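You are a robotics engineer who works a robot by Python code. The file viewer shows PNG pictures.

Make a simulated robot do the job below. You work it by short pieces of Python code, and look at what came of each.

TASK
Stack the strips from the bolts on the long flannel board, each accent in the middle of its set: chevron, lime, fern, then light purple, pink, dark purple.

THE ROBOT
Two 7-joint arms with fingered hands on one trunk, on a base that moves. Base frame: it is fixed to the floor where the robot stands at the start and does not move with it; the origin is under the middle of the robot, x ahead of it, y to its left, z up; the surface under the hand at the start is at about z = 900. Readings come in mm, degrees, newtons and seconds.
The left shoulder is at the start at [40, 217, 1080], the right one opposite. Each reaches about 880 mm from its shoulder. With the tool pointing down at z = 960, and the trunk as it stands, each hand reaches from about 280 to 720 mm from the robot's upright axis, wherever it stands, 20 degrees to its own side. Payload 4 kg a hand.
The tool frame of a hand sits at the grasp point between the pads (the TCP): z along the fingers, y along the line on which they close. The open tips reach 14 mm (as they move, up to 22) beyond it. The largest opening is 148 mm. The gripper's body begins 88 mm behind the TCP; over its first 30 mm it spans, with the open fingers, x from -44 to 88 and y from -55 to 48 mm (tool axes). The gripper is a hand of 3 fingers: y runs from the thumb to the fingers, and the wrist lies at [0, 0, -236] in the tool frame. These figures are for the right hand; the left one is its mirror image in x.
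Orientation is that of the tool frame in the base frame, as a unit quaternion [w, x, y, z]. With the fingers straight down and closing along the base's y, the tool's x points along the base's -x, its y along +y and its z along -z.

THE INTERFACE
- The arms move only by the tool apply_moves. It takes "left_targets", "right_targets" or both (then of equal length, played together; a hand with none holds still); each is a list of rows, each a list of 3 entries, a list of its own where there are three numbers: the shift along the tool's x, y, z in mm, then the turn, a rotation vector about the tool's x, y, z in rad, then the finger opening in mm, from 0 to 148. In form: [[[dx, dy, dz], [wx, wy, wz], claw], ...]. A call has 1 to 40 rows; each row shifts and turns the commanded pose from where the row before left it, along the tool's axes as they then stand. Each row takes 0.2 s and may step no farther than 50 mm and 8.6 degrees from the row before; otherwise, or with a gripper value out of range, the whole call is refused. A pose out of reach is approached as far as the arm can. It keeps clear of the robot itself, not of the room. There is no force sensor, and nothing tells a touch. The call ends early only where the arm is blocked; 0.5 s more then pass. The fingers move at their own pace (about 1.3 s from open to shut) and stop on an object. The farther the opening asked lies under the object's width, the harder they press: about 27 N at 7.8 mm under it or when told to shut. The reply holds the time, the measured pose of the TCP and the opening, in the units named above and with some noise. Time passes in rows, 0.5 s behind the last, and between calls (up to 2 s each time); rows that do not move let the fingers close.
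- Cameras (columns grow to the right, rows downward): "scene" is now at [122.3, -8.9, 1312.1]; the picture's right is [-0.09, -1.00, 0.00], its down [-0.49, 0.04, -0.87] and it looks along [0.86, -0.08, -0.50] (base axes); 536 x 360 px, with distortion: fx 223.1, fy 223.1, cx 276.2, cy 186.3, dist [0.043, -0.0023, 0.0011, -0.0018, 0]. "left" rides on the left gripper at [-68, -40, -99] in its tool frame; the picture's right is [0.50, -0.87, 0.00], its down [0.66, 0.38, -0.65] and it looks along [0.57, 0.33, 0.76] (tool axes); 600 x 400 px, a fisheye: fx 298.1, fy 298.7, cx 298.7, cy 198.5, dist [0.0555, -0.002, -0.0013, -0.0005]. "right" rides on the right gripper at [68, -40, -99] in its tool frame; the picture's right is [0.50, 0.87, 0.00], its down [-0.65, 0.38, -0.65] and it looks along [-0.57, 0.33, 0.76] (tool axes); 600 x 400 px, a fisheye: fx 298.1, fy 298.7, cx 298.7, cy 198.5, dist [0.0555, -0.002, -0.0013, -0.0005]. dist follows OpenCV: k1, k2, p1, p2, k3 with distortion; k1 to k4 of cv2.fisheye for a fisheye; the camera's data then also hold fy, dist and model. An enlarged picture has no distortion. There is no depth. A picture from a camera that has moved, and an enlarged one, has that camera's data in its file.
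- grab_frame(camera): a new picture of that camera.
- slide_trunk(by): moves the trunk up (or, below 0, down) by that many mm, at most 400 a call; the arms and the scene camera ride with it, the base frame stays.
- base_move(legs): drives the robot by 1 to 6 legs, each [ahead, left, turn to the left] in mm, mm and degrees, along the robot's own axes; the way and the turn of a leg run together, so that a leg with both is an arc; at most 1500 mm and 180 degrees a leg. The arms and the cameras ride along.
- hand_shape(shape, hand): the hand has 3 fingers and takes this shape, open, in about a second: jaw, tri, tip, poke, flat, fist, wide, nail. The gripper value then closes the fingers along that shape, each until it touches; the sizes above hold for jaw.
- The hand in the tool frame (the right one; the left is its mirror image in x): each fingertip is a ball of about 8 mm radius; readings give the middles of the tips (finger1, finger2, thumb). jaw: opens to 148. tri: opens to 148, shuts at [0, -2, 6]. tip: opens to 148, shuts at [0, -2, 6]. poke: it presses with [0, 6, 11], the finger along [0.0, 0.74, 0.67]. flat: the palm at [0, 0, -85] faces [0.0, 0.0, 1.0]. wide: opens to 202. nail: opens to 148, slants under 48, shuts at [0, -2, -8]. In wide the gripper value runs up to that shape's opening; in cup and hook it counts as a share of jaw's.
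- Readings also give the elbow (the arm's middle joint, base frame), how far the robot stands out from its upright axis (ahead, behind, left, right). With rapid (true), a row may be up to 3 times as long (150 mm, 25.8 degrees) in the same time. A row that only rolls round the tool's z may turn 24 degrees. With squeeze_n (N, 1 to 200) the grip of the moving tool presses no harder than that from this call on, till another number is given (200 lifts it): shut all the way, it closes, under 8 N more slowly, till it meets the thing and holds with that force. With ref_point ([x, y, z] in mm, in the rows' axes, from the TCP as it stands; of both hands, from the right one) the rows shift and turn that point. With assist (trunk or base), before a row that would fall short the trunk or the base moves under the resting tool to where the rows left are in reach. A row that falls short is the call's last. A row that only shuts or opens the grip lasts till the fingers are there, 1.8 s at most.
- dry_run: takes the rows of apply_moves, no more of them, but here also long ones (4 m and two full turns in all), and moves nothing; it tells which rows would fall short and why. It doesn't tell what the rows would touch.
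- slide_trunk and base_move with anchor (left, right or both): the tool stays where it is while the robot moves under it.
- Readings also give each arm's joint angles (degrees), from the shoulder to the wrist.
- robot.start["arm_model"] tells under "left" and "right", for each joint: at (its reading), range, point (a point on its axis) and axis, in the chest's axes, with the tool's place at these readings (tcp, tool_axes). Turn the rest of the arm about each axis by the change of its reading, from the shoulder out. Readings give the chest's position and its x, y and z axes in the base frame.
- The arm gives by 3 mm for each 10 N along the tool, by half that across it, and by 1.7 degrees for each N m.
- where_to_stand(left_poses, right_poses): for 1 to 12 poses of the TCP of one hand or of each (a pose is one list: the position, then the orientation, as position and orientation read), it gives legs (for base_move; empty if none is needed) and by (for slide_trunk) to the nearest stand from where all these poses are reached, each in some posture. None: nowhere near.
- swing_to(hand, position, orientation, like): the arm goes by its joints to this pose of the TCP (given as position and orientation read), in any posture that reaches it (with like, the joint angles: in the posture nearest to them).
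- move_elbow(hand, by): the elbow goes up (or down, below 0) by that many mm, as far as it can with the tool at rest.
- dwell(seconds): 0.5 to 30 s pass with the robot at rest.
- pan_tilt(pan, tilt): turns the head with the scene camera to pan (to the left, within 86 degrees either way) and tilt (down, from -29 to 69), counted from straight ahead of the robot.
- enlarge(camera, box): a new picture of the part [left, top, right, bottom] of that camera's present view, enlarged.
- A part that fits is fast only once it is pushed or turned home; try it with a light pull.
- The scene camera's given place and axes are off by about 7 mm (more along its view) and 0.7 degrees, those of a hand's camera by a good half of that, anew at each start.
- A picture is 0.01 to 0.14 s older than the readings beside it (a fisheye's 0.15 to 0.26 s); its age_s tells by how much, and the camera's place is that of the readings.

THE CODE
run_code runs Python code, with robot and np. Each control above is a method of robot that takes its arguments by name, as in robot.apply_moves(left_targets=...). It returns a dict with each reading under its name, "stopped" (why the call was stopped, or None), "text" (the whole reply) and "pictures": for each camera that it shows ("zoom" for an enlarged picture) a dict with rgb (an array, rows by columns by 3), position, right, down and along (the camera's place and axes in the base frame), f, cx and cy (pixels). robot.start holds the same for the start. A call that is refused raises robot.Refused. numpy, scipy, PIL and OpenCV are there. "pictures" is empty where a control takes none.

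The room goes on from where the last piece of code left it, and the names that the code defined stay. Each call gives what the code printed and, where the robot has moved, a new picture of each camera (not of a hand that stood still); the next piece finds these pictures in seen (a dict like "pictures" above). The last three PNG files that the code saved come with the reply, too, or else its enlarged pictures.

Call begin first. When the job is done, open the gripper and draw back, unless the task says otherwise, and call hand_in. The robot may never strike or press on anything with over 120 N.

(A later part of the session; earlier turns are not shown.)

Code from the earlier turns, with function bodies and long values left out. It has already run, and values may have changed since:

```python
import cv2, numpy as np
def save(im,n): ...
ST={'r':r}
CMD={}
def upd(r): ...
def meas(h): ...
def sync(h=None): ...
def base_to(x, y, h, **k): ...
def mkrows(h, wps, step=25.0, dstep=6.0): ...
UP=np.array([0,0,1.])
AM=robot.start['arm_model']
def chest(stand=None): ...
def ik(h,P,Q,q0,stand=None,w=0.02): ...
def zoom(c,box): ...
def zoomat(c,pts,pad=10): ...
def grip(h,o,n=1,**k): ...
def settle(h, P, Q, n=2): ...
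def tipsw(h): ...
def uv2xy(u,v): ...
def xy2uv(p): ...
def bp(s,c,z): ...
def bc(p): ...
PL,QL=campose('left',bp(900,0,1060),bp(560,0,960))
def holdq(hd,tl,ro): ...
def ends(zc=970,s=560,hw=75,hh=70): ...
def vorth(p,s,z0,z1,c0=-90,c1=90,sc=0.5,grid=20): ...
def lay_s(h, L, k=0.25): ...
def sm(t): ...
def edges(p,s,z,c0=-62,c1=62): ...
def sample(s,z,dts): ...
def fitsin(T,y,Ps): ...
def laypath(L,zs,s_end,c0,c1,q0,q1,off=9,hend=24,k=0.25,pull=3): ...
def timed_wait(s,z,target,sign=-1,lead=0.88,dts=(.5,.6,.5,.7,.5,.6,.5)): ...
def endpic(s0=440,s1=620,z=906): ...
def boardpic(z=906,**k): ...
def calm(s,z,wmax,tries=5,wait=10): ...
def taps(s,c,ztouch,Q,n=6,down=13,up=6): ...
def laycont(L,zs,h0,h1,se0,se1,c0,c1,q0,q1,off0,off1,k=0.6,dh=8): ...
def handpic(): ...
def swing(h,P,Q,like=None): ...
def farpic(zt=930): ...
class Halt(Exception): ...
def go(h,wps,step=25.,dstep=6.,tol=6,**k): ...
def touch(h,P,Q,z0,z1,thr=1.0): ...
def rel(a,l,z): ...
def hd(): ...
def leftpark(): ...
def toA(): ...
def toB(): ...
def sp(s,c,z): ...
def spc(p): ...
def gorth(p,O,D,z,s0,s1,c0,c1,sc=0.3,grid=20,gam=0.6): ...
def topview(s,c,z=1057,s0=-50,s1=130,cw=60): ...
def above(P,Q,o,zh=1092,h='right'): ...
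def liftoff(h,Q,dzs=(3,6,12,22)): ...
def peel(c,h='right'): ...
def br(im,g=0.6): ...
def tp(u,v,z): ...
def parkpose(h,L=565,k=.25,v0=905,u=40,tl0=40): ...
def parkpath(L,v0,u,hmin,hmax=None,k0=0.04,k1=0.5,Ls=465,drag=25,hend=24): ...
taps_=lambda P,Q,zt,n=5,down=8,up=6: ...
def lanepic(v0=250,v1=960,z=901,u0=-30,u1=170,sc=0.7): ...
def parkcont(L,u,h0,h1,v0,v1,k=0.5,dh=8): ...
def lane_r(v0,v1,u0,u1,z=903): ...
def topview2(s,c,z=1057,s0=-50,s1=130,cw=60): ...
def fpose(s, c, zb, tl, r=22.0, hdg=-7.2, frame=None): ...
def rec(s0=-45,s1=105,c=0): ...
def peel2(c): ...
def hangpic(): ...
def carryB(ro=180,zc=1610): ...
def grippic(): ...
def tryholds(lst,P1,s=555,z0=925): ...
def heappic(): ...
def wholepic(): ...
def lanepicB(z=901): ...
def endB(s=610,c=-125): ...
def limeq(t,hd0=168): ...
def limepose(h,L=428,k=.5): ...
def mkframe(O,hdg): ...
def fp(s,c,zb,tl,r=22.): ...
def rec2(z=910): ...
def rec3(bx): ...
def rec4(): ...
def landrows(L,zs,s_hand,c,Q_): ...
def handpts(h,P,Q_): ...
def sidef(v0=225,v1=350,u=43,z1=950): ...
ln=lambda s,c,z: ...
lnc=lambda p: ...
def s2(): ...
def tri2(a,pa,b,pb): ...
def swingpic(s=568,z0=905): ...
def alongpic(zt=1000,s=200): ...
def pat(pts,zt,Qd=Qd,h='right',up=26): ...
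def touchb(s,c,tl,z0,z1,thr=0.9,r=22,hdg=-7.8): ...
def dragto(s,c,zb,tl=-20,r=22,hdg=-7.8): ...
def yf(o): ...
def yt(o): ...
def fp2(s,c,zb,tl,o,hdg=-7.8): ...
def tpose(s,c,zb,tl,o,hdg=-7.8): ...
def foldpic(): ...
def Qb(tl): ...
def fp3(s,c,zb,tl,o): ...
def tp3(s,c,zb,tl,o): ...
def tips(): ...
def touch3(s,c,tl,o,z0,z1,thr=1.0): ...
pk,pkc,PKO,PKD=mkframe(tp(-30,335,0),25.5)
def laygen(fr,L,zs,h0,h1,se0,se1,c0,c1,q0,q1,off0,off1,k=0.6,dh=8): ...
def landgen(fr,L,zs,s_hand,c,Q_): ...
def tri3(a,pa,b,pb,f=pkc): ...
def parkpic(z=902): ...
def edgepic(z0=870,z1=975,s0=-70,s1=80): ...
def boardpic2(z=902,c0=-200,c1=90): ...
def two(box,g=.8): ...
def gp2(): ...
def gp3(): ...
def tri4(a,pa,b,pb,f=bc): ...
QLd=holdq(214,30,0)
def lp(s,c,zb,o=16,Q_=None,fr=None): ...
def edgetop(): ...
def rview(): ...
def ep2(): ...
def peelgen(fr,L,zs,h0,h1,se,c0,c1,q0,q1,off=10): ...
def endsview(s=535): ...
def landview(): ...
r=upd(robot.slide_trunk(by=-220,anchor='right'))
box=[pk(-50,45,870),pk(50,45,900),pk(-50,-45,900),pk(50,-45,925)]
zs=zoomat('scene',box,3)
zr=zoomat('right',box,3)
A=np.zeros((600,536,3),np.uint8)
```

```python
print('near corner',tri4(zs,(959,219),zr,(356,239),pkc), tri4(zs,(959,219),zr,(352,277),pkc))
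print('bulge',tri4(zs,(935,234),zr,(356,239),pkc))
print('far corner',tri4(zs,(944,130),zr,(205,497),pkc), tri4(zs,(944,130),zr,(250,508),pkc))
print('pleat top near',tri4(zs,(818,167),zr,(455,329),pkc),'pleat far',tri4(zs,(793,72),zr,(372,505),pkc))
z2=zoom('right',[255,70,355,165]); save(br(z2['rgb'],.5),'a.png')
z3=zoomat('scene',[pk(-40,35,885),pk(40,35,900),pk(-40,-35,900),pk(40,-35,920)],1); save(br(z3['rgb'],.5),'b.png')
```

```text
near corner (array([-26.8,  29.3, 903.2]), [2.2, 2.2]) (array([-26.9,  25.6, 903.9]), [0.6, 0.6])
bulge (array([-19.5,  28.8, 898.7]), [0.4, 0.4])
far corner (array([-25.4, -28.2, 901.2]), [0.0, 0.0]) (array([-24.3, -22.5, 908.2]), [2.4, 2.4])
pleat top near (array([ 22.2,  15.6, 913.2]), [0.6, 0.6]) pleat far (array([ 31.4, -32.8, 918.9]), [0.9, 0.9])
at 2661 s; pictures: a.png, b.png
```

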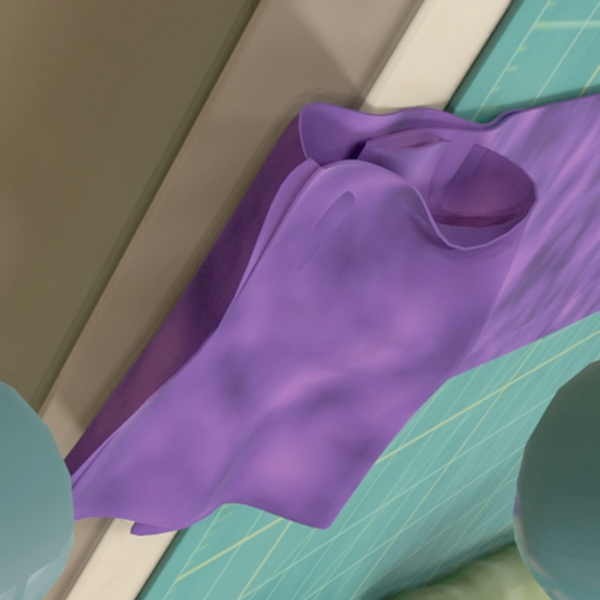

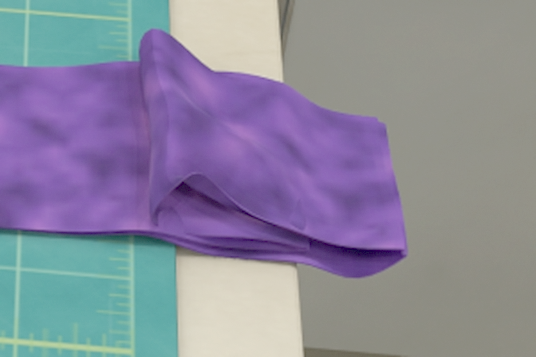

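```python
HDG=26; BANK=0
Pc,Qc=tp3(-15.5,-1,897,65,0)
grip('right',22,3,squeeze_n=6); grip('right',28,2)
go('right',[(Pc-PKD*35,Qc)],step=10); settle('right',Pc-PKD*35,Qc)
def ep3():
    box=[pk(-50,45,875),pk(45,45,900),pk(-50,-45,900),pk(45,-45,925)]
    return np.hstack([br(cv2.resize(zoom('right',[200,70,420,270])['rgb'],(393,357)),.5),br(zoomat('scene',box,3)['rgb'],.6)])
go('right',[(Pc-PKD*10,Qc)],step=5); o=[ep3()]
go('right',[(Pc,Qc)],step=3); o.append(ep3()); print(tips(), meas('right')[0]-Pc)
save(np.vstack(o),'a.png')
```

```text
[[-6.9, 17.3, 912.5], [-7.4, -20.4, 913.7], [-21.2, -0.8, 883.0]] [ 0.3  0.1 -1.4]
at 2671 s; pictures: scene, right, a.png
```

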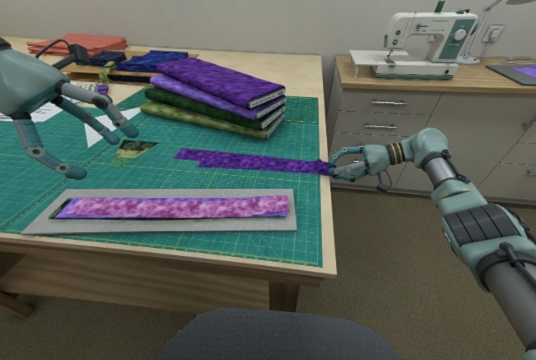

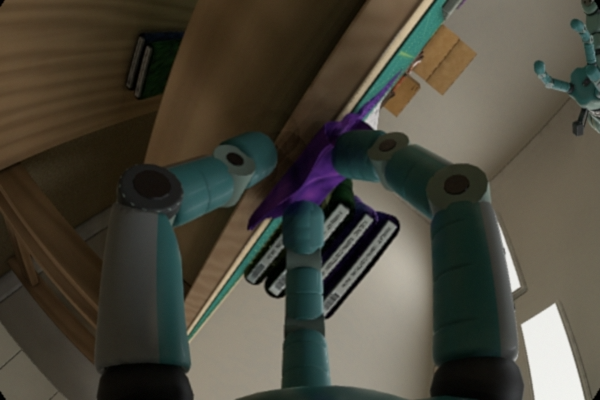

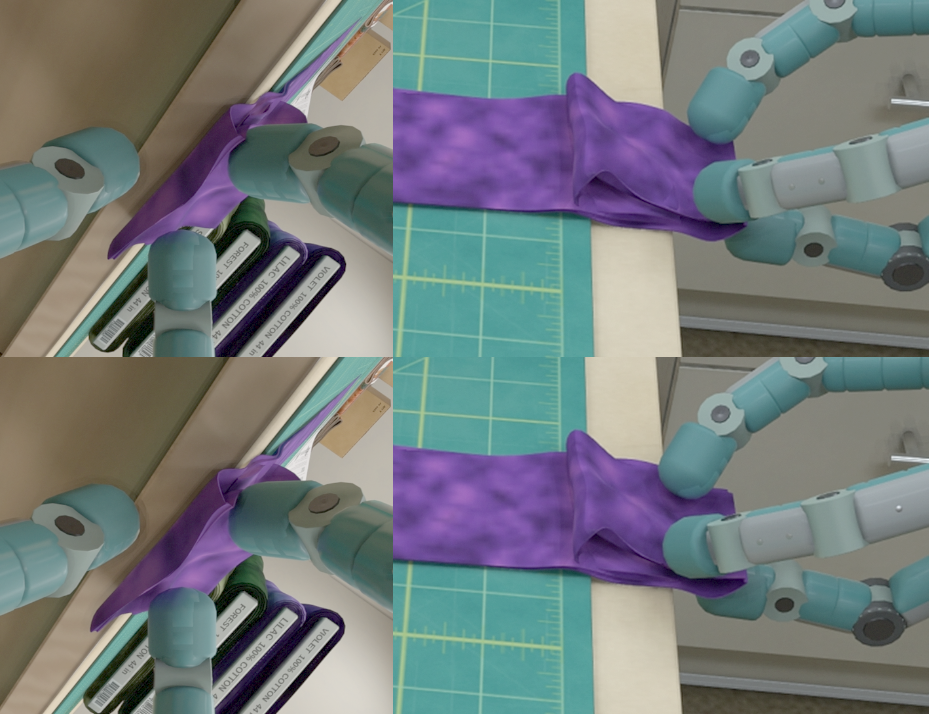

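```python
go('right',[(Pc+UP*1.5,Qc)],step=3)
r=grip('right',0,10,squeeze_n=6); print(tips(), r['right_opening']); o=[ep3()]
go('right',[(Pc+UP*8,Qc),(Pc+UP*30,Qc)],step=5); print(tips()); 
p=meas('right')[0]; o.append(np.hstack([br(cv2.resize(zoom('right',[200,70,420,270])['rgb'],(393,357)),.5),br(zoomat('scene',[p+PKD*80+UP*25,p-PKD*30-UP*45],3)['rgb'],.6)]))
save(np.vstack(o),'a.png')
```

```text
[[-7.8, 8.9, 911.5], [-7.9, -7.6, 910.4], [-13.5, -0.0, 899.1]] 0.0
[[-8.7, 8.5, 938.9], [-8.8, -7.9, 937.9], [-14.4, -0.4, 926.6]]
at 2676 s; pictures: scene, right, a.png
```

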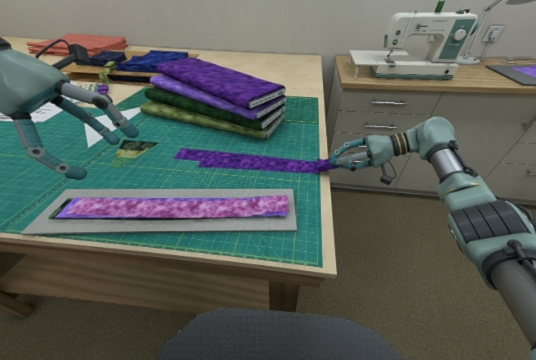

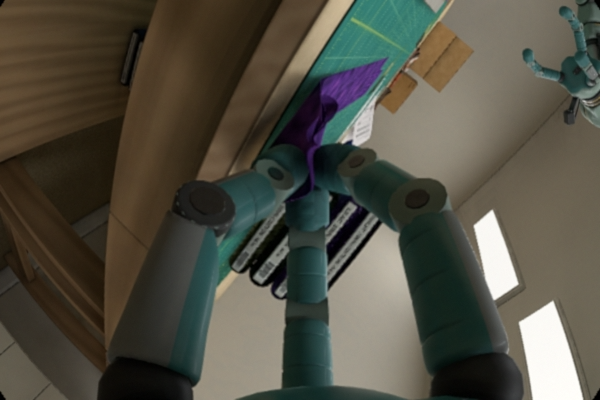

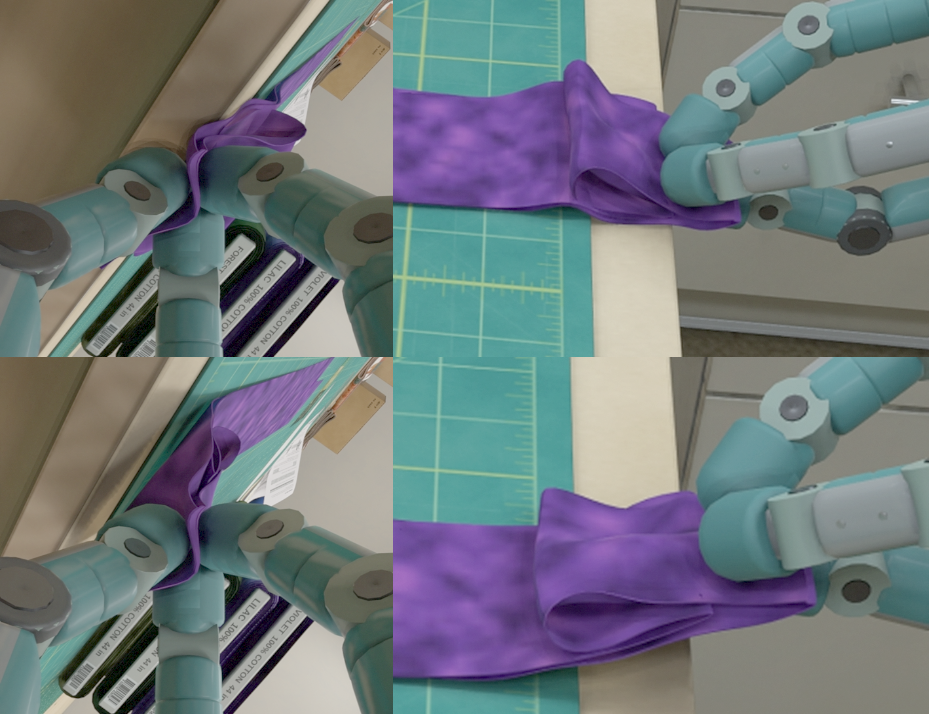

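```python
L=521; ZS=900.5; SE=-17+L
print(pkc(meas('right')[0]))
def holdview(dz=110,ds=110):
    p=meas('right')[0]; return np.hstack([br(cv2.resize(zoom('right',[200,50,420,250])['rgb'],(393,357)),.5),br(zoomat('scene',[p+PKD*ds+UP*25,p-PKD*30-UP*dz],3)['rgb'],.6)])
go('right',peelgen(pk,L,ZS,33,85,SE,-1,-1,(26,65,180),(26,58,180),5)); o=[holdview(80,90)]
go('right',peelgen(pk,L,ZS,85,160,SE,-1,-1,(26,58,180),(27,50,180),5)); robot.dwell(seconds=.5); o.append(holdview(150,120))
save(np.vstack(o),'a.png')
```

```text
[-18.7  -0.1 935.9]
at 2681 s; pictures: scene, right, a.png
```

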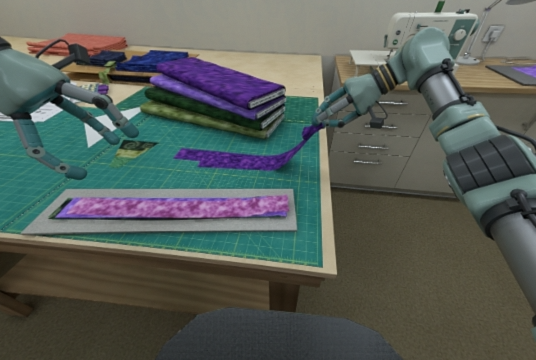

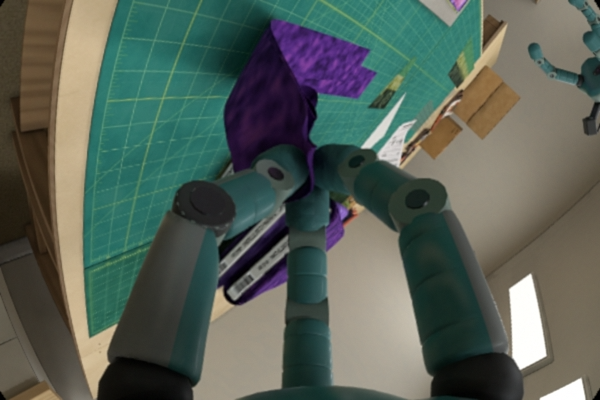

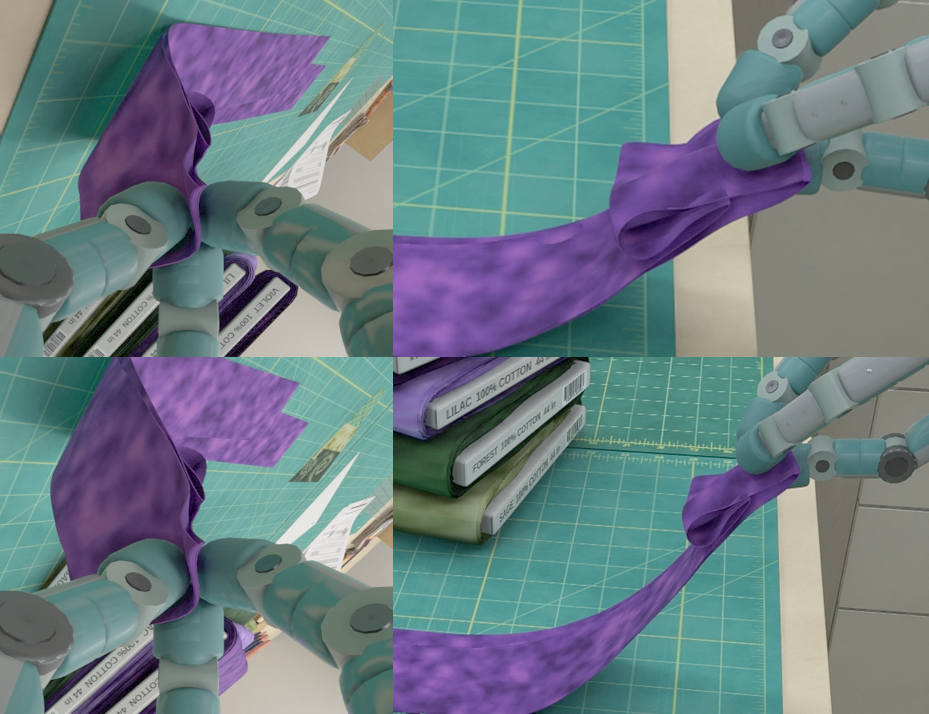

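```python
qr=ST['r']['right_joint angles']; ql=ST['r']['left_joint angles']; print(pkc(meas('right')[0]))
for st in [(40,-335,-61.5),(120,-330,-61.5),(200,-330,-61.5),(250,-330,-61.5)]:
  for cz in (1115,):
    S=(*uv2xy(st[0],st[1]),st[2],cz)
    r1=ik('right',pk(0,-1,985),holdq(26,58,180),qr,S); r4=ik('right',*meas('right'),qr,S)
    r2=ik('left',*lp(380,15,911,fr=pk),ql,S); r3=ik('left',*lp(475,-12,911,fr=pk),r2[0],S)
    print(st,cz,np.round(r1[0]),round(r1[1]),round(r1[2]),'|',round(r4[1]),round(r4[2]),'|',np.round(r2[0]),round(r2[1]),round(r2[2]),'|',round(r3[1]),round(r3[2]))
save(parkpic(),'a.png')
print(np.round([bc(pk(380,15,900)),bc(pk(475,-12,900))]))
```

```text
[  46.8    1.1 1059.7]
(40, -335, -61.5) 1115 [  75.   20.  -37.   42.  135. -111.  -34.] 0 29 | 0 30 | [  89.   26.  -80.   25. -105.  110. -121.] 0 23 | 29 9
(120, -330, -61.5) 1115 [  76.   25.  -36.   37.  142. -120.  -36.] 0 22 | 0 23 | [  86.   28.  -76.   47. -105.  102.  -98.] 0 45 | 11 9
(200, -330, -61.5) 1115 [  85.   25.  -35.   11.  144. -133.  -46.] 3 9 | 0 18 | [  85.   23.  -75.   53. -106.   97.  -86.] 0 46 | 0 16
(250, -330, -61.5) 1115 [  85.   29.  -33.   11.  142. -134.  -48.] 13 9 | 4 9 | [  84.   19.  -74.   53. -108.   95.  -80.] 0 42 | 0 29
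[[ 262. -203.  900.]
 [ 352. -244.  900.]]
at 2681 s; pictures: a.png
```

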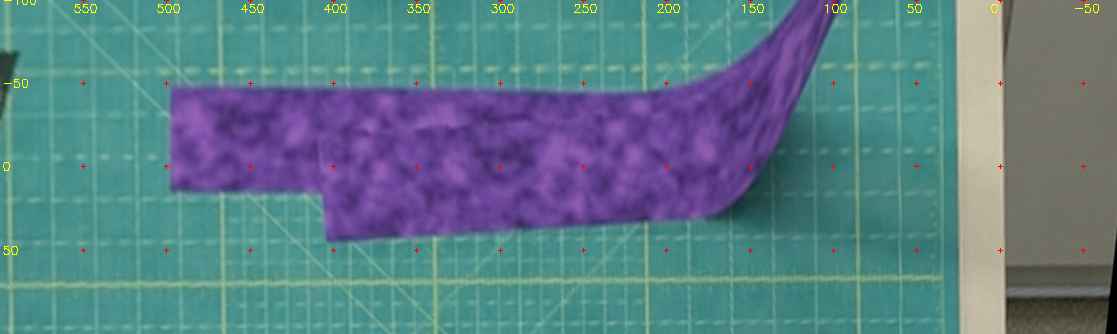

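```python
r=base_to(*uv2xy(190,-330),-61.5,anchor='right'); print(r['stopped'],xy2uv(r['robot x, y, heading'])); sync()
for P_,Q_ in (lp(380,15,911,fr=pk),lp(470,-12,911,fr=pk)):
    print(np.round([pkc(x) for x in handpts('left',P_,Q_)]).tolist())
a=zoomat('scene',[pk(-60,-260,900),pk(-60,90,900),pk(700,-260,900),pk(700,90,900)],2); save(gorth(a,PKO,PKD,900.5,-70,700,-260,100,sc=0.8,grid=50,gam=.7),'a.png')
print(pkc(meas('left')[0]))
```

```text
None [ 194.6 -331.6]
[[398.0, 89.0, 894.0], [419.0, -51.0, 894.0], [303.0, 3.0, 956.0], [401.0, -51.0, 1026.0], [391.0, -72.0, 1034.0], [493.0, 32.0, 1125.0], [460.0, 71.0, 983.0], [426.0, 102.0, 930.0], [450.0, -54.0, 930.0], [319.0, 6.0, 1000.0]]
[[488.0, 62.0, 894.0], [509.0, -78.0, 894.0], [393.0, -24.0, 956.0], [491.0, -78.0, 1026.0], [481.0, -99.0, 1034.0], [583.0, 5.0, 1125.0], [550.0, 44.0, 983.0], [516.0, 75.0, 930.0], [540.0, -81.0, 930.0], [409.0, -21.0, 1000.0]]
[ 573.1  254.3 1109.6]
at 2685 s; pictures: scene, left, a.png
```

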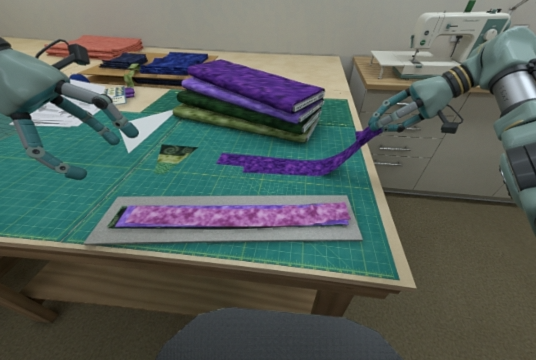

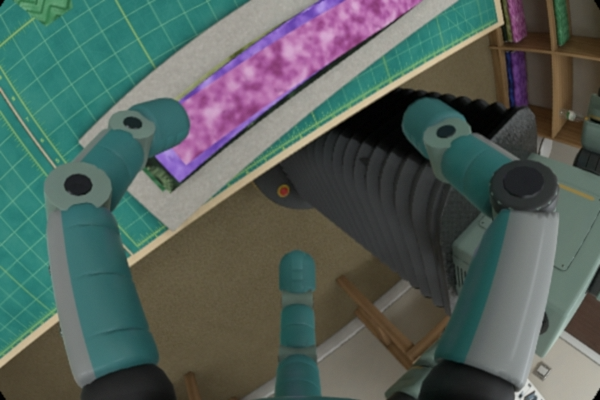

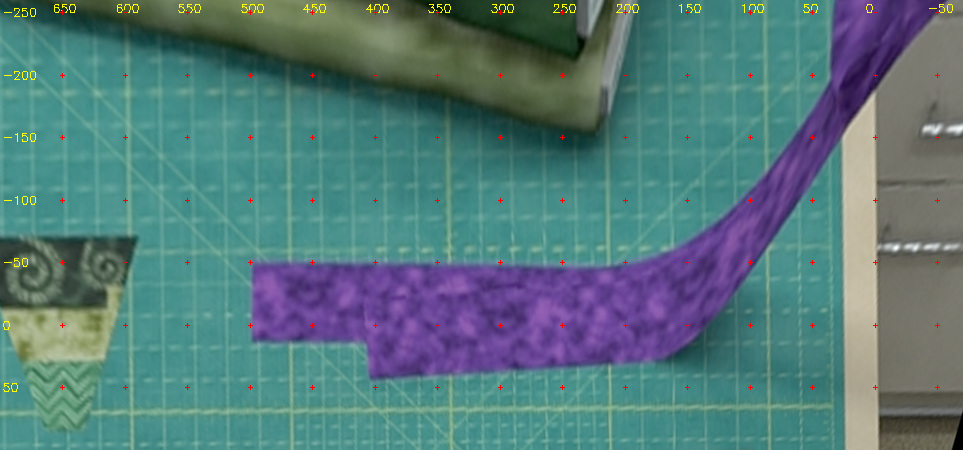

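```python
go('left',[(*lp(470,120,1090,fr=pk),12)],step=25); grip('left',16,3,squeeze_n=6)
go('left',[lp(385,10,1010,fr=pk),lp(382,10,940,fr=pk)],step=15); settle('left',*lp(382,10,928,fr=pk))
for zb in (916,913,912,911,910,909):
    go('left',[lp(382,10,zb,fr=pk)],step=5); e=meas('left')[0][2]-CMD['left'][0][2]; print(zb,round(e,1),[np.round(pkc(t),1).tolist() for t in tipsw('left')])
    if e>0.7 and zb<912: break
zs=zoomat('scene',[pk(330,-60,900),pk(500,60,900),pk(330,60,950),pk(500,-60,950)],3); save(br(zs['rgb'],.7),'a.png')
```

```text
916 -2.0 [[383.8, -1.9, 913.7], [380.4, 25.3, 913.6], [362.3, 8.7, 925.7]]
913 -0.7 [[384.0, -3.2, 912.0], [380.5, 24.0, 911.9], [362.4, 7.4, 924.0]]
912 -0.2 [[384.4, -3.2, 911.5], [380.9, 24.0, 911.4], [362.8, 7.4, 923.5]]
911 0.6 [[383.4, -2.7, 912.9], [380.7, 24.9, 911.2], [361.5, 8.1, 924.2]]
910 1.2 [[384.0, -3.2, 912.9], [380.1, 24.0, 912.9], [361.4, 8.4, 923.8]]
at 2697 s; pictures: scene, left, a.png
```

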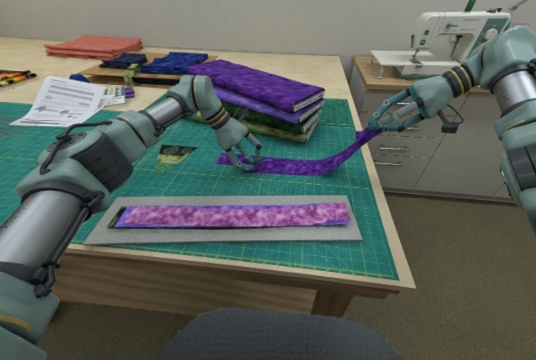

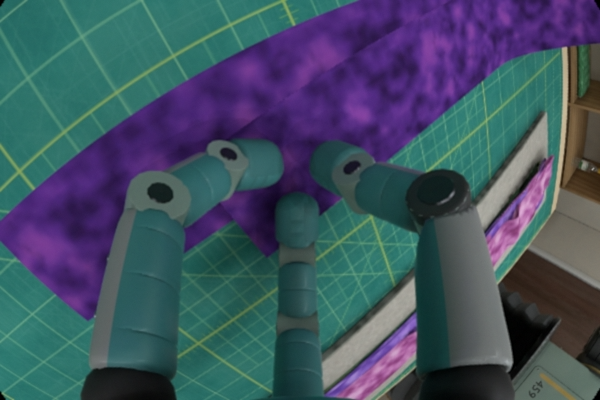

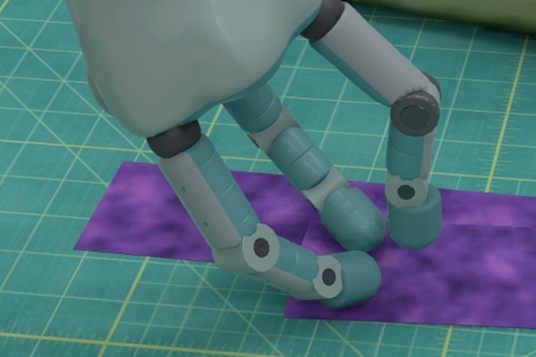

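```python
def strokeview():
    p=meas('right')[0]
    z1=zoomat('scene',[p+PKD*110+UP*15,p-PKD*20-UP*100],3)['rgb']
    z2=zoomat('scene',[pk(100,-60,900),pk(520,60,900),pk(100,60,950),pk(520,-60,950)],3)['rgb']
    return br(np.hstack([cv2.resize(z1,(450,300)),cv2.resize(z2,(450,300))]),.6)
o=[]
for s_ in (407,432):
    go('left',[lp(s_,10-(s_-382)*.25,910.3,fr=pk)],step=3); o.append(strokeview()); print(pkc(meas('left')[0]), pkc(meas('right')[0]))
save(np.vstack(o),'a.png')
```

```text
[401.8   3.4 920. ] [  45.6    0.7 1060. ]
[426.2  -4.2 920.8] [  45.7    0.7 1060. ]
at 2702 s; pictures: scene, left, a.png
```

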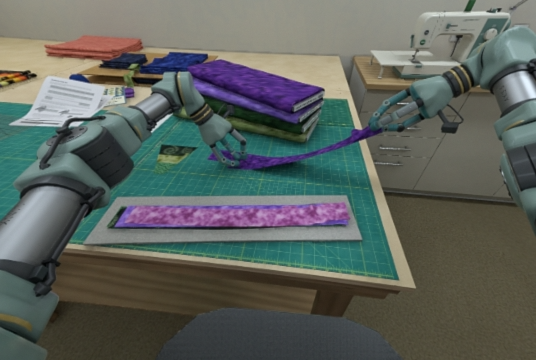

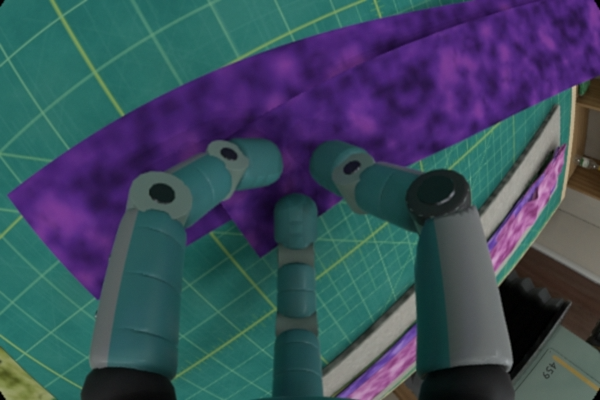

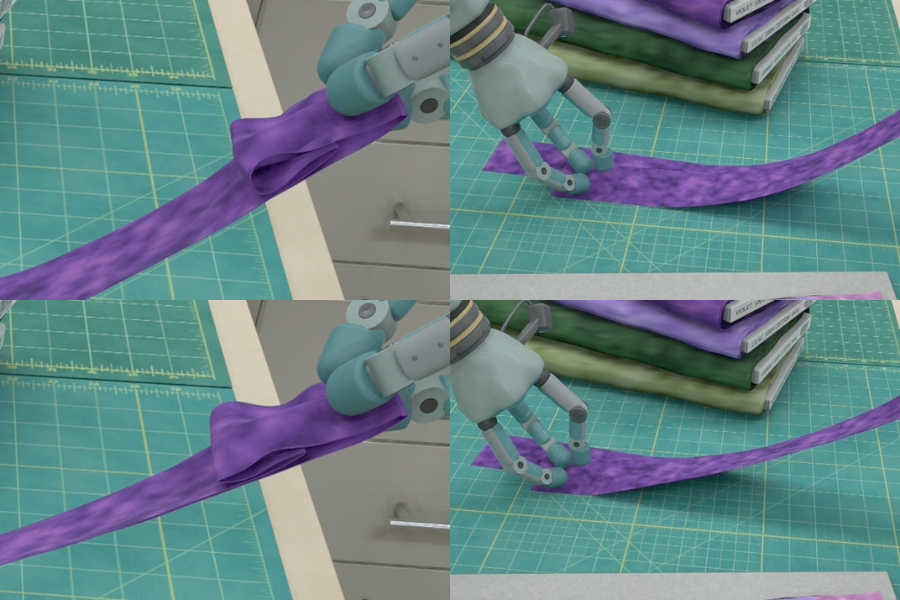

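```python
o=[]
for s_ in (444,458):
    go('left',[lp(s_,10-(s_-382)*.25,910.3,fr=pk)],step=2.5); o.append(strokeview()); print(pkc(meas('left')[0]), pkc(meas('right')[0]))
save(np.vstack(o),'a.png')
```

```text
[437.1  -6.2 920.1] [  45.7    0.6 1059.9]
[451.7 -10.5 919.9] [  46.5   -0.5 1059.1]
at 2705 s; pictures: scene, left, a.png
```

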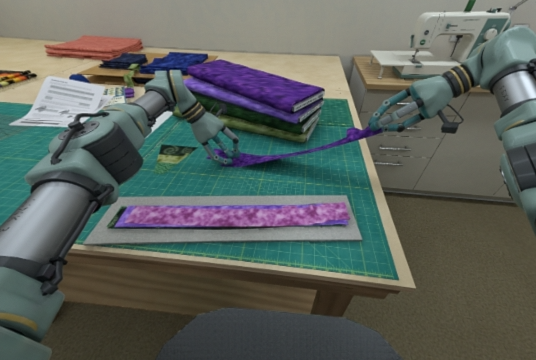

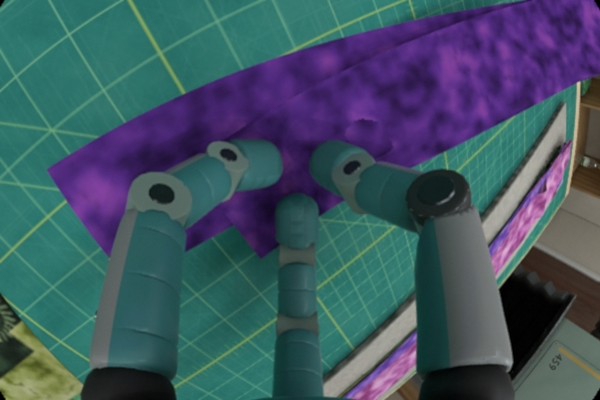

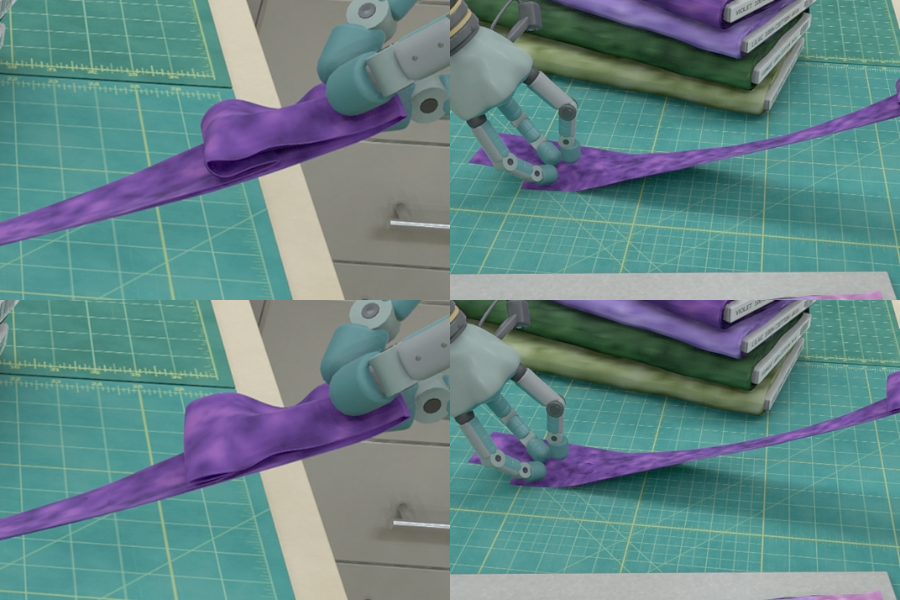

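```python
o=[]
go('left',[lp(476,-12,910.3,fr=pk)],step=2.5); o.append(strokeview()); print(pkc(meas('left')[0]), pkc(meas('right')[0]),ST['r']['left_joint angles'],ST['r']['right_joint angles'])
go('right',[(pk(42,-1,1100),holdq(27,55,180))],step=4); o.append(strokeview()); print(pkc(meas('left')[0]), pkc(meas('right')[0]),ST['r']['right_joint angles'])
save(np.vstack(o),'a.png')
```

```text
[469.8 -14.4 921.2] [  46.4   -0.7 1059. ] [90.3, 15.3, -82.5, 11.6, -102.7, 110.2, -123.9] [88.8, 24.6, -40.1, 30.5, 145.9, -133.0, -26.1]
Traceback (most recent call last):
  File "code307", line 3, in <module>
    go('right',[(pk(42,-1,1100),holdq(27,55,180))],step=4); o.append(strokeview()); print(pkc(meas('left')[0]), pkc(meas('right')[0]),ST['r']['right_joint angles'])
    ~~^^^^^^^^^^^^^^^^^^^^^^^^^^^^^^^^^^^^^^^^^^^^^^^^^^^^
  File "code74", line 9, in go
    raise Halt(t_[:300])
Halt: right hand would fall short: row 11 (row 11: the arm is stretched; short by 5.0 mm and 1.0 degrees; the last pose is in reach with the trunk moved by 50.0 mm; with assist the robot looks for a place from which the rows are in reach)
right fingertips at the last pose, as now bent (base frame): [[483.
at 2707 s; pictures: scene, left, 3841_zoom.png, 3843_zoom.png
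```

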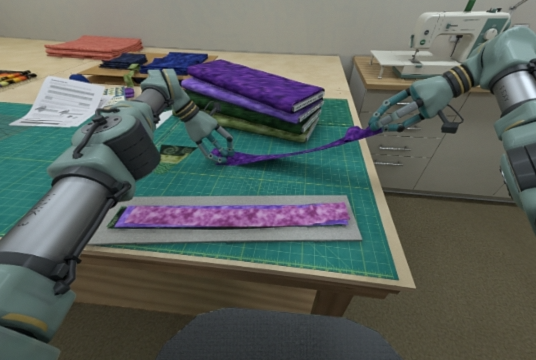

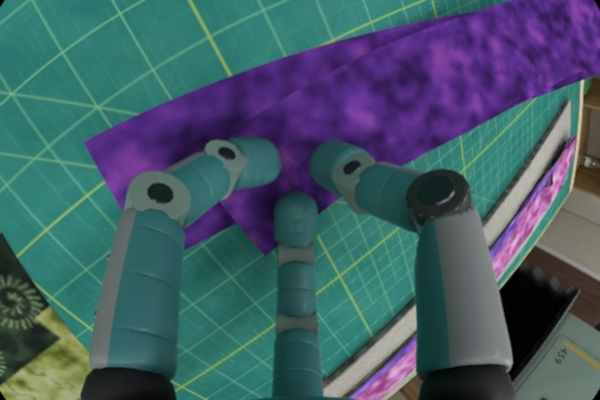

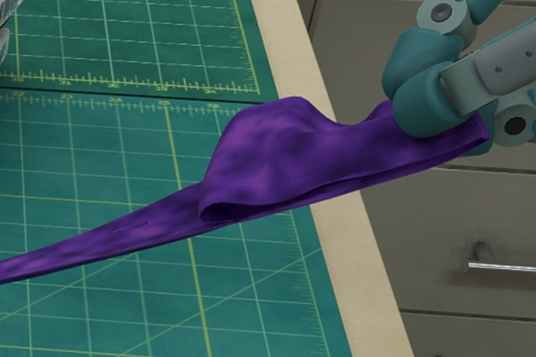

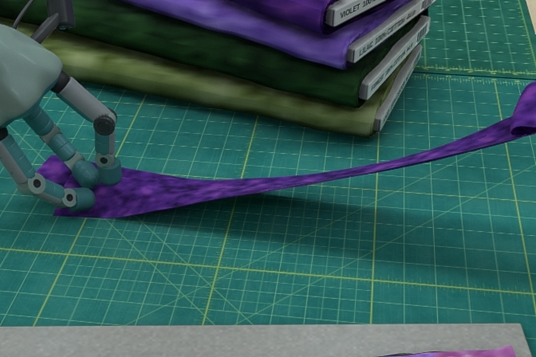

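```python
qr=ST['r']['right_joint angles']; print(AM['right']['range'])
for hd_,tl in ((27,50),(27,40),(27,30),(15,40),(5,40),(15,30),(0,30)):
    for P_ in (pk(0,0,1050),pk(-15,0,1000),pk(-25,0,970)):
        r1=ik('right',P_,holdq(hd_,tl,180),qr); print(hd_,tl,np.round(pkc(P_)),np.round(r1[0]),round(r1[1]),round(r1[2]), round(np.linalg.norm(P_-pk(476,-12,902))))
```

```text
[[-66.0, 170.0], [-23.0, 147.0], [-147.0, 147.0], [2.0, 144.0], [-164.0, 164.0], [-164.0, 164.0], [-172.0, 172.0]]
27 50 [   0.    0. 1050.] [  94.   23.  -41.   11.  144. -138.  -37.] 3 9 499
27 50 [ -15.   -0. 1000.] [  90.   24.  -41.   11.  142. -134.  -44.] 3 9 501
27 50 [-25.  -0. 970.] [  87.   25.  -41.   11.  140. -132.  -49.] 4 9 506
27 40 [   0.    0. 1050.] [  97.   21.  -45.   11.  139. -139.  -36.] 1 9 499
27 40 [ -15.   -0. 1000.] [  90.   24.  -45.   17.  137. -135.  -39.] 0 15 501
27 40 [-25.  -0. 970.] [  88.   24.  -45.   16.  135. -132.  -45.] 0 14 506
27 30 [   0.    0. 1050.] [  97.   20.  -49.   19.  136. -140.  -30.] 0 17 499
27 30 [ -15.   -0. 1000.] [  90.   25.  -47.   28.  133. -136.  -31.] 0 26 501
27 30 [-25.  -0. 970.] [  86.   26.  -47.   30.  131. -133.  -35.] 0 28 506
15 40 [   0.    0. 1050.] [  86.   32.  -43.   45.  137. -126.  -15.] 0 27 499
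15 40 [ -15.   -0. 1000.] [  80.   34.  -41.   47.  133. -123.  -21.] 0 31 501
15 40 [-25.  -0. 970.] [  77.   34.  -40.   47.  131. -121.  -25.] 0 33 506
5 40 [   0.    0. 1050.] [  82.   36.  -42.   59.  130. -118.   -5.] 0 34 499
5 40 [ -15.   -0. 1000.] [  76.   37.  -39.   60.  127. -114.  -11.] 0 37 501
5 40 [-25.  -0. 970.] [  72.   38.  -38.   60.  125. -112.  -14.] 0 39 506
15 30 [   0.    0. 1050.] [  91.   29.  -49.   44.  135. -132.  -11.] 0 29 499
15 30 [ -15.   -0. 1000.] [  84.   31.  -46.   47.  130. -128.  -16.] 0 34 501
15 30 [-25.  -0. 970.] [  81.   32.  -45.   48.  128. -125.  -19.] 0 36 506
0 30 [   0.    0. 1050.] [  87.   34.  -48.   59.  128. -123.    5.] 0 36 499
0 30 [ -15.   -0. 1000.] [  80.   36.  -46.   62.  123. -119.    0.] 0 41 501
0 30 [-25.  -0. 970.] [  76.   37.  -44.   62.  121. -116.   -3.] 0 43 506
at 2707 s; pictures: none, as the robot has not moved
```

```python
o=[]
go('right',[(pk(24,-1,1053),holdq(22,47,180))],step=3,dstep=1); o.append(strokeview())
go('right',[(pk(2,-1,1047),holdq(20,45,180))],step=3,dstep=1); o.append(strokeview()); print(pkc(meas('left')[0]), pkc(meas('right')[0]),ST['r']['right_joint angles'])
save(np.vstack(o),'a.png')
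```

```text
[471.3 -14.4 920.2] [   1.6   -1.9 1046.8] [86.2, 30.8, -41.5, 39.8, 141.5, -128.9, -21.7]
at 2712 s; pictures: scene, right, a.png
```

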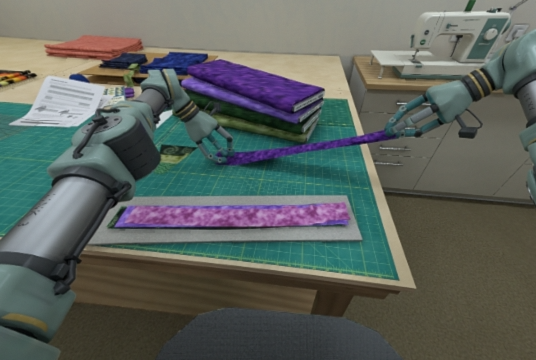

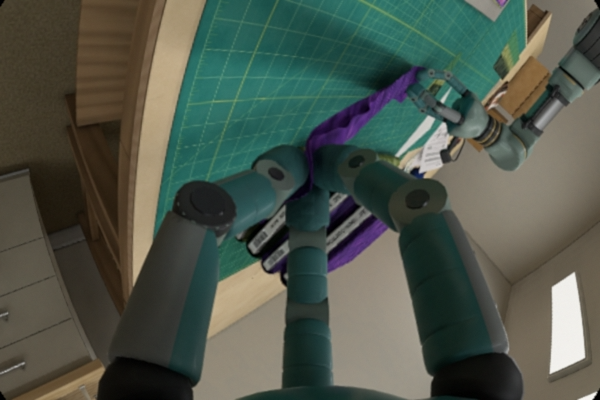

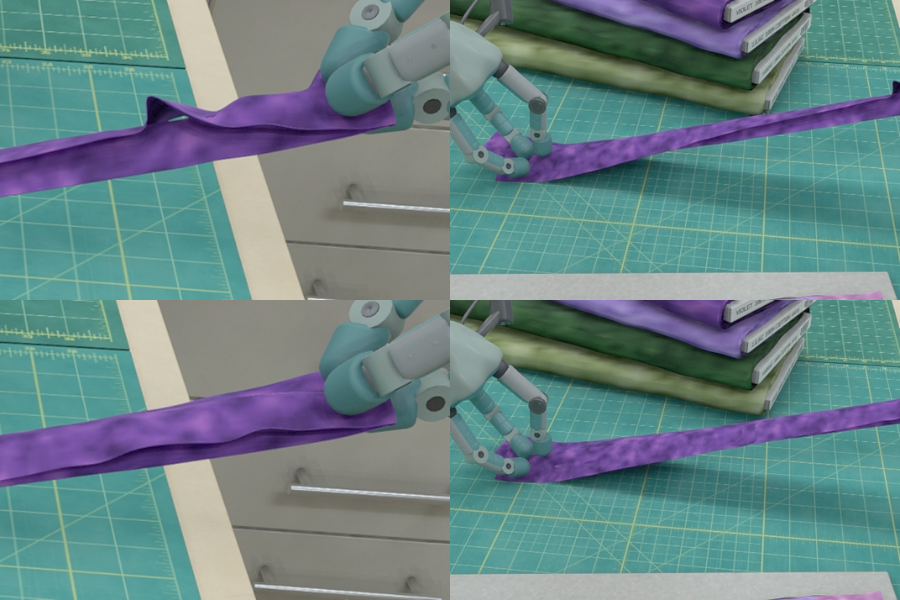

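```python
go('right',[(pk(45,-1,1047),holdq(26,50,180))],step=5,dstep=1.5)
go('left',[lp(474,-11,918,fr=pk),lp(470,-8,945,fr=pk)],step=6)
go('left',[lp(520,120,1090,fr=pk)],step=20)
save(parkpic(),'a.png'); save(holdview(150,140),'b.png')
```

```text
at 2722 s; pictures: scene, right, left, a.png, b.png
```

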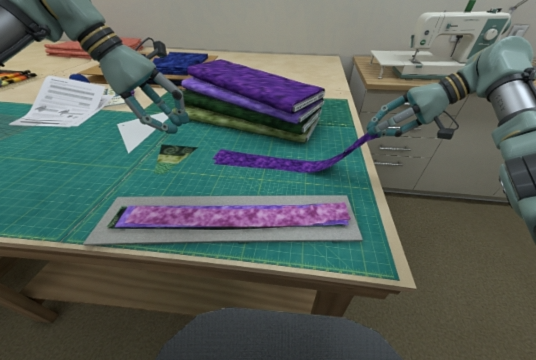

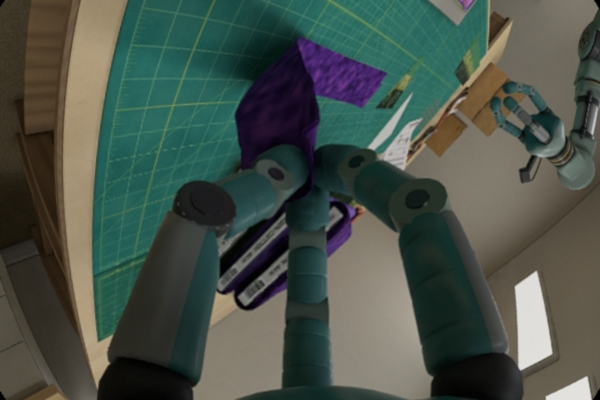

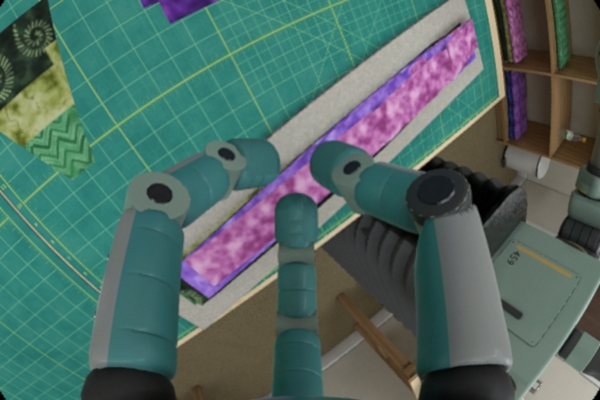

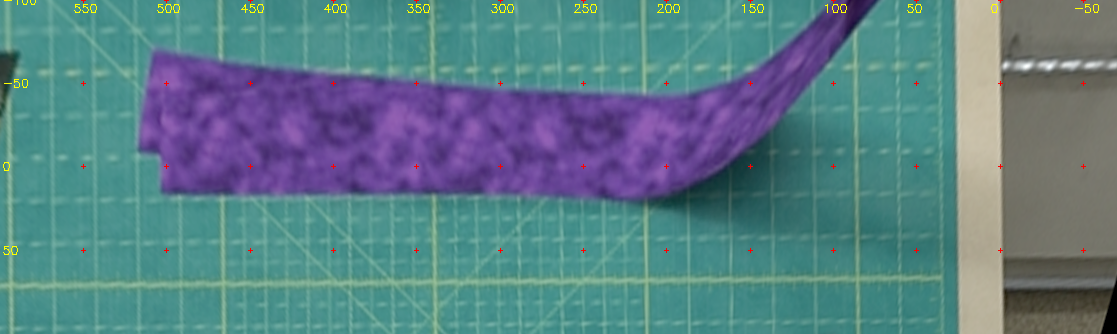

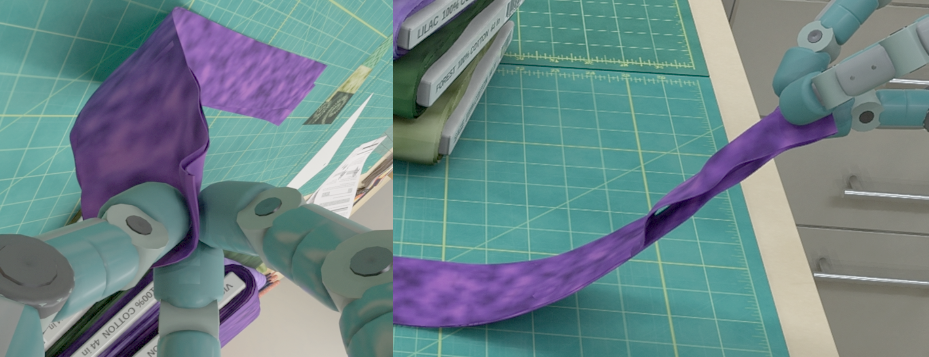

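```python
L=525; ZS=900.5; SE=512
go('left',[(meas('left')[0]+UP*40,None,100)],step=25)
go('right',peelgen(pk,L,ZS,147,220,SE,-1,-3,(26,50,180),(28,52,180),5))
r=upd(robot.slide_trunk(by=215,anchor='right')); print(r['stopped']); sync()
go('right',peelgen(pk,L,ZS,220,300,SE,-3,-5,(28,52,180),(28,52,180),10))
r=base_to(*uv2xy(330,-345),-61.5,anchor='right'); print(r['stopped']); sync()
upd(robot.pan_tilt(pan=5,tilt=52))
go('left',[(PL+UP*90,QL,148),(PL,QL)],step=30)
print(ST['r']['right_joint angles'], pkc(meas('right')[0]), ST['r']['chest position'])
```

```text
None
Traceback (most recent call last):
  File "code311", line 5, in <module>
    go('right',peelgen(pk,L,ZS,220,300,SE,-3,-5,(28,52,180),(28,52,180),10))
    ~~^^^^^^^^^^^^^^^^^^^^^^^^^^^^^^^^^^^^^^^^^^^^^^^^^^^^^^^^^^^^^^^^^^^^^^
  File "code74", line 9, in go
    raise Halt(t_[:300])
Halt: right hand would fall short: row 4, 7, 9 (row 4: the arm is stretched; short by 12.0 mm and 0.0 degrees; the last pose is in reach with the trunk moved by 50.0 mm; with assist the robot looks for a place from which the rows are in reach)
right fingertips at the last pose, as now bent (base frame): [
at 2727 s; pictures: scene, right, left
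```

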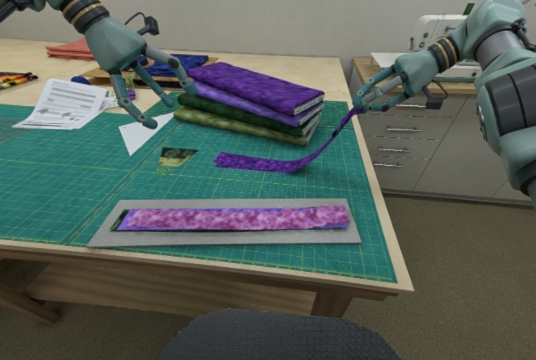

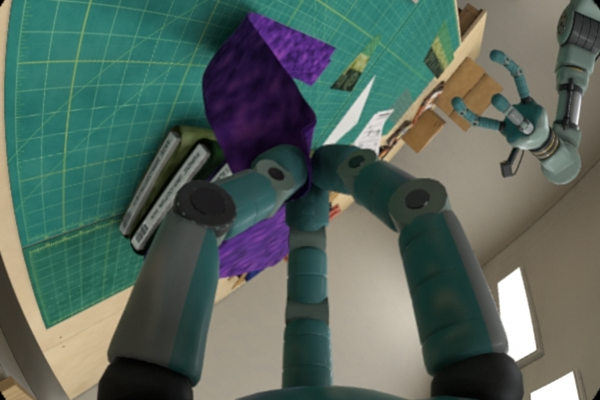

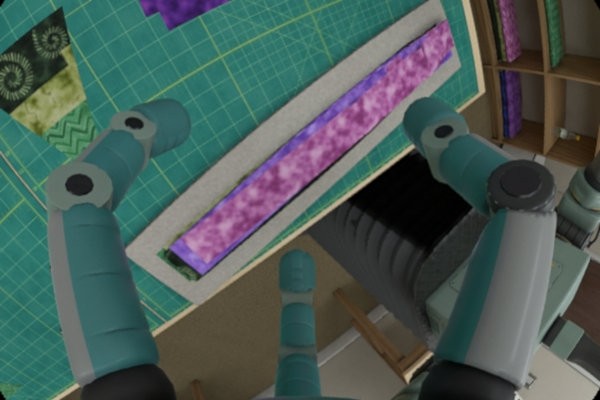

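```python
print(ST['r']['text']); print(pkc(meas('right')[0]))
```

```text
time_s: 2726.9
left_position: [852.6, 216.0, 1146.0]
left_orientation: [-0.123, 0.457, 0.85, -0.23]
left_opening: 97.9
left_shape: jaw
left_fingertips: [[-49.0, 29.5, 5.3], [50.0, 29.3, 6.1], [-0.4, -58.6, 5.8]]
left_joint angles: [109.7, 44.7, -81.1, 65.2, -102.9, 124.3, -97.4]
left_elbow: [894.3, 530.3, 1229.8]
right_position: [528.0, -75.1, 1120.8]
right_orientation: [0.224, 0.464, 0.771, 0.374]
right_opening: 0.0
right_shape: jaw
right_fingertips: [[8.5, 7.1, 7.8], [-7.9, 6.0, 8.1], [0.3, -6.1, 8.8]]
right_joint angles: [102.8, 11.5, -38.5, 0.5, 140.1, -135.4, -35.9]
right_elbow: [297.9, 112.4, 1233.7]
right hand out of reach, approached as far as the arm can: row 1
trunk travel left (down, up): [-301.0, 205.0]
robot x, y, heading: [352.9, 583.1, -61.5]
stands out: [722.0, 276.0, 521.0, 399.0]
chest position: [354.0, 576.3, 1128.2]
chest axes: [[0.4761, -0.8794, -0.0052], [0.8794, 0.4761, -0.0007], [0.003, -0.0042, 1.0]]
head pan, tilt: [5.1, 42.1]
[  99.3   -2.8 1120.8]
at 2727 s; pictures: none, as the robot has not moved
```

```python
sync()
go('right',peelgen(pk,L,ZS,220,260,SE,-3,40,(28,52,180),(16,50,180),10),dstep=3)
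r=upd(robot.slide_trunk(by=205,anchor='right')); print(r['stopped'],r['chest position'],r['right_joint angles']); sync()
go('right',peelgen(pk,L,ZS,260,340,SE,40,50,(16,50,180),(20,52,180),10),dstep=3)
r=base_to(*uv2xy(330,-345),-61.5,anchor='right'); print(r['stopped'],xy2uv(r['robot x, y, heading'])); sync()
upd(robot.pan_tilt(pan=5,tilt=52))
go('left',[(PL+UP*90,QL,148),(PL,QL)],step=30)
print(ST['r']['right_joint angles'], pkc(meas('right')[0]), ST['r']['chest position'])
```

```text
Traceback (most recent call last):
  File "code313", line 2, in <module>
    go('right',peelgen(pk,L,ZS,220,260,SE,-3,40,(28,52,180),(16,50,180),10),dstep=3)
    ~~^^^^^^^^^^^^^^^^^^^^^^^^^^^^^^^^^^^^^^^^^^^^^^^^^^^^^^^^^^^^^^^^^^^^^^^^^^^^^^
  File "code74", line 9, in go
    raise Halt(t_[:300])
Halt: right hand would fall short: row 1, 2, 3, 4, 5 (row 1: joint 4 at its end (1 is at the shoulder); short by 11.0 mm and 2.0 degrees; another posture of the arm reaches the last pose; with assist the robot looks for a place from which the rows are in reach)
right fingertips at the last pose, as now be
at 2727 s; pictures: scene
```

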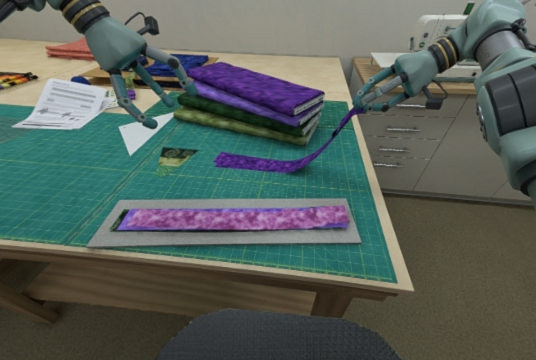

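```python
P0,Q0=meas('right'); c_,C_=chest(); sh=c_+C_@np.array([40,-217,0.])
w=P0+Q0.apply([0,0,-236]); d=(sh-w); print(np.linalg.norm(d)); d/=np.linalg.norm(d); print(d,pkc(P0+d*40))
def dry(wps,**k):
    rows,end,op=mkrows('right',wps,k.get('step',25.),k.get('dstep',6.)); return robot.dry_run(right_targets=rows)['text'][:260]
for st in (5,15,40):
    print(st,dry([(P0+d*40,Q0)],step=st))
print(dry([(P0,holdq(16,50,180))],dstep=3))
print(dry([(P0+d*30,holdq(20,50,180))],dstep=8,step=40))
```

```text
642.2723843645379
[-0.3  0.9 -0.2] [ 105.1   35.8 1112.1]
5 right hand would fall short: row 1, 2, 3, 4, 5, 6, 7, 8 (row 1: joint 4 at its end (1 is at the shoulder); short by 4.0 mm and 0.0 degrees; another posture of the arm reaches the last pose; with assist the robot looks for a place from which the rows are in rea
15 right hand would fall short: row 1, 2, 3 (row 1: joint 4 at its end (1 is at the shoulder); short by 13.0 mm and 0.0 degrees; another posture of the arm reaches the last pose; with assist the robot looks for a place from which the rows are in reach)
right fing
40 right hand would fall short: row 1 (row 1: joint 4 at its end (1 is at the shoulder); short by 40.0 mm and 0.0 degrees; another posture of the arm reaches the last pose; with assist the robot looks for a place from which the rows are in reach)
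right fingertips
every row is in reach
right fingertips at the last pose, as now bent (base frame): [[537.0, -65.0, 1121.0], [540.0, -80.0, 1120.0], [531.0, -75.0, 1111.0]]
right hand would fall short: row 1, 2 (row 1: joint 4 at its end (1 is at the shoulder); short by 15.0 mm and 4.0 degrees; another posture of the arm reaches the last pose; with assist the robot looks for a place from which the rows are in reach)
right fingert
at 2727 s; pictures: scene
```

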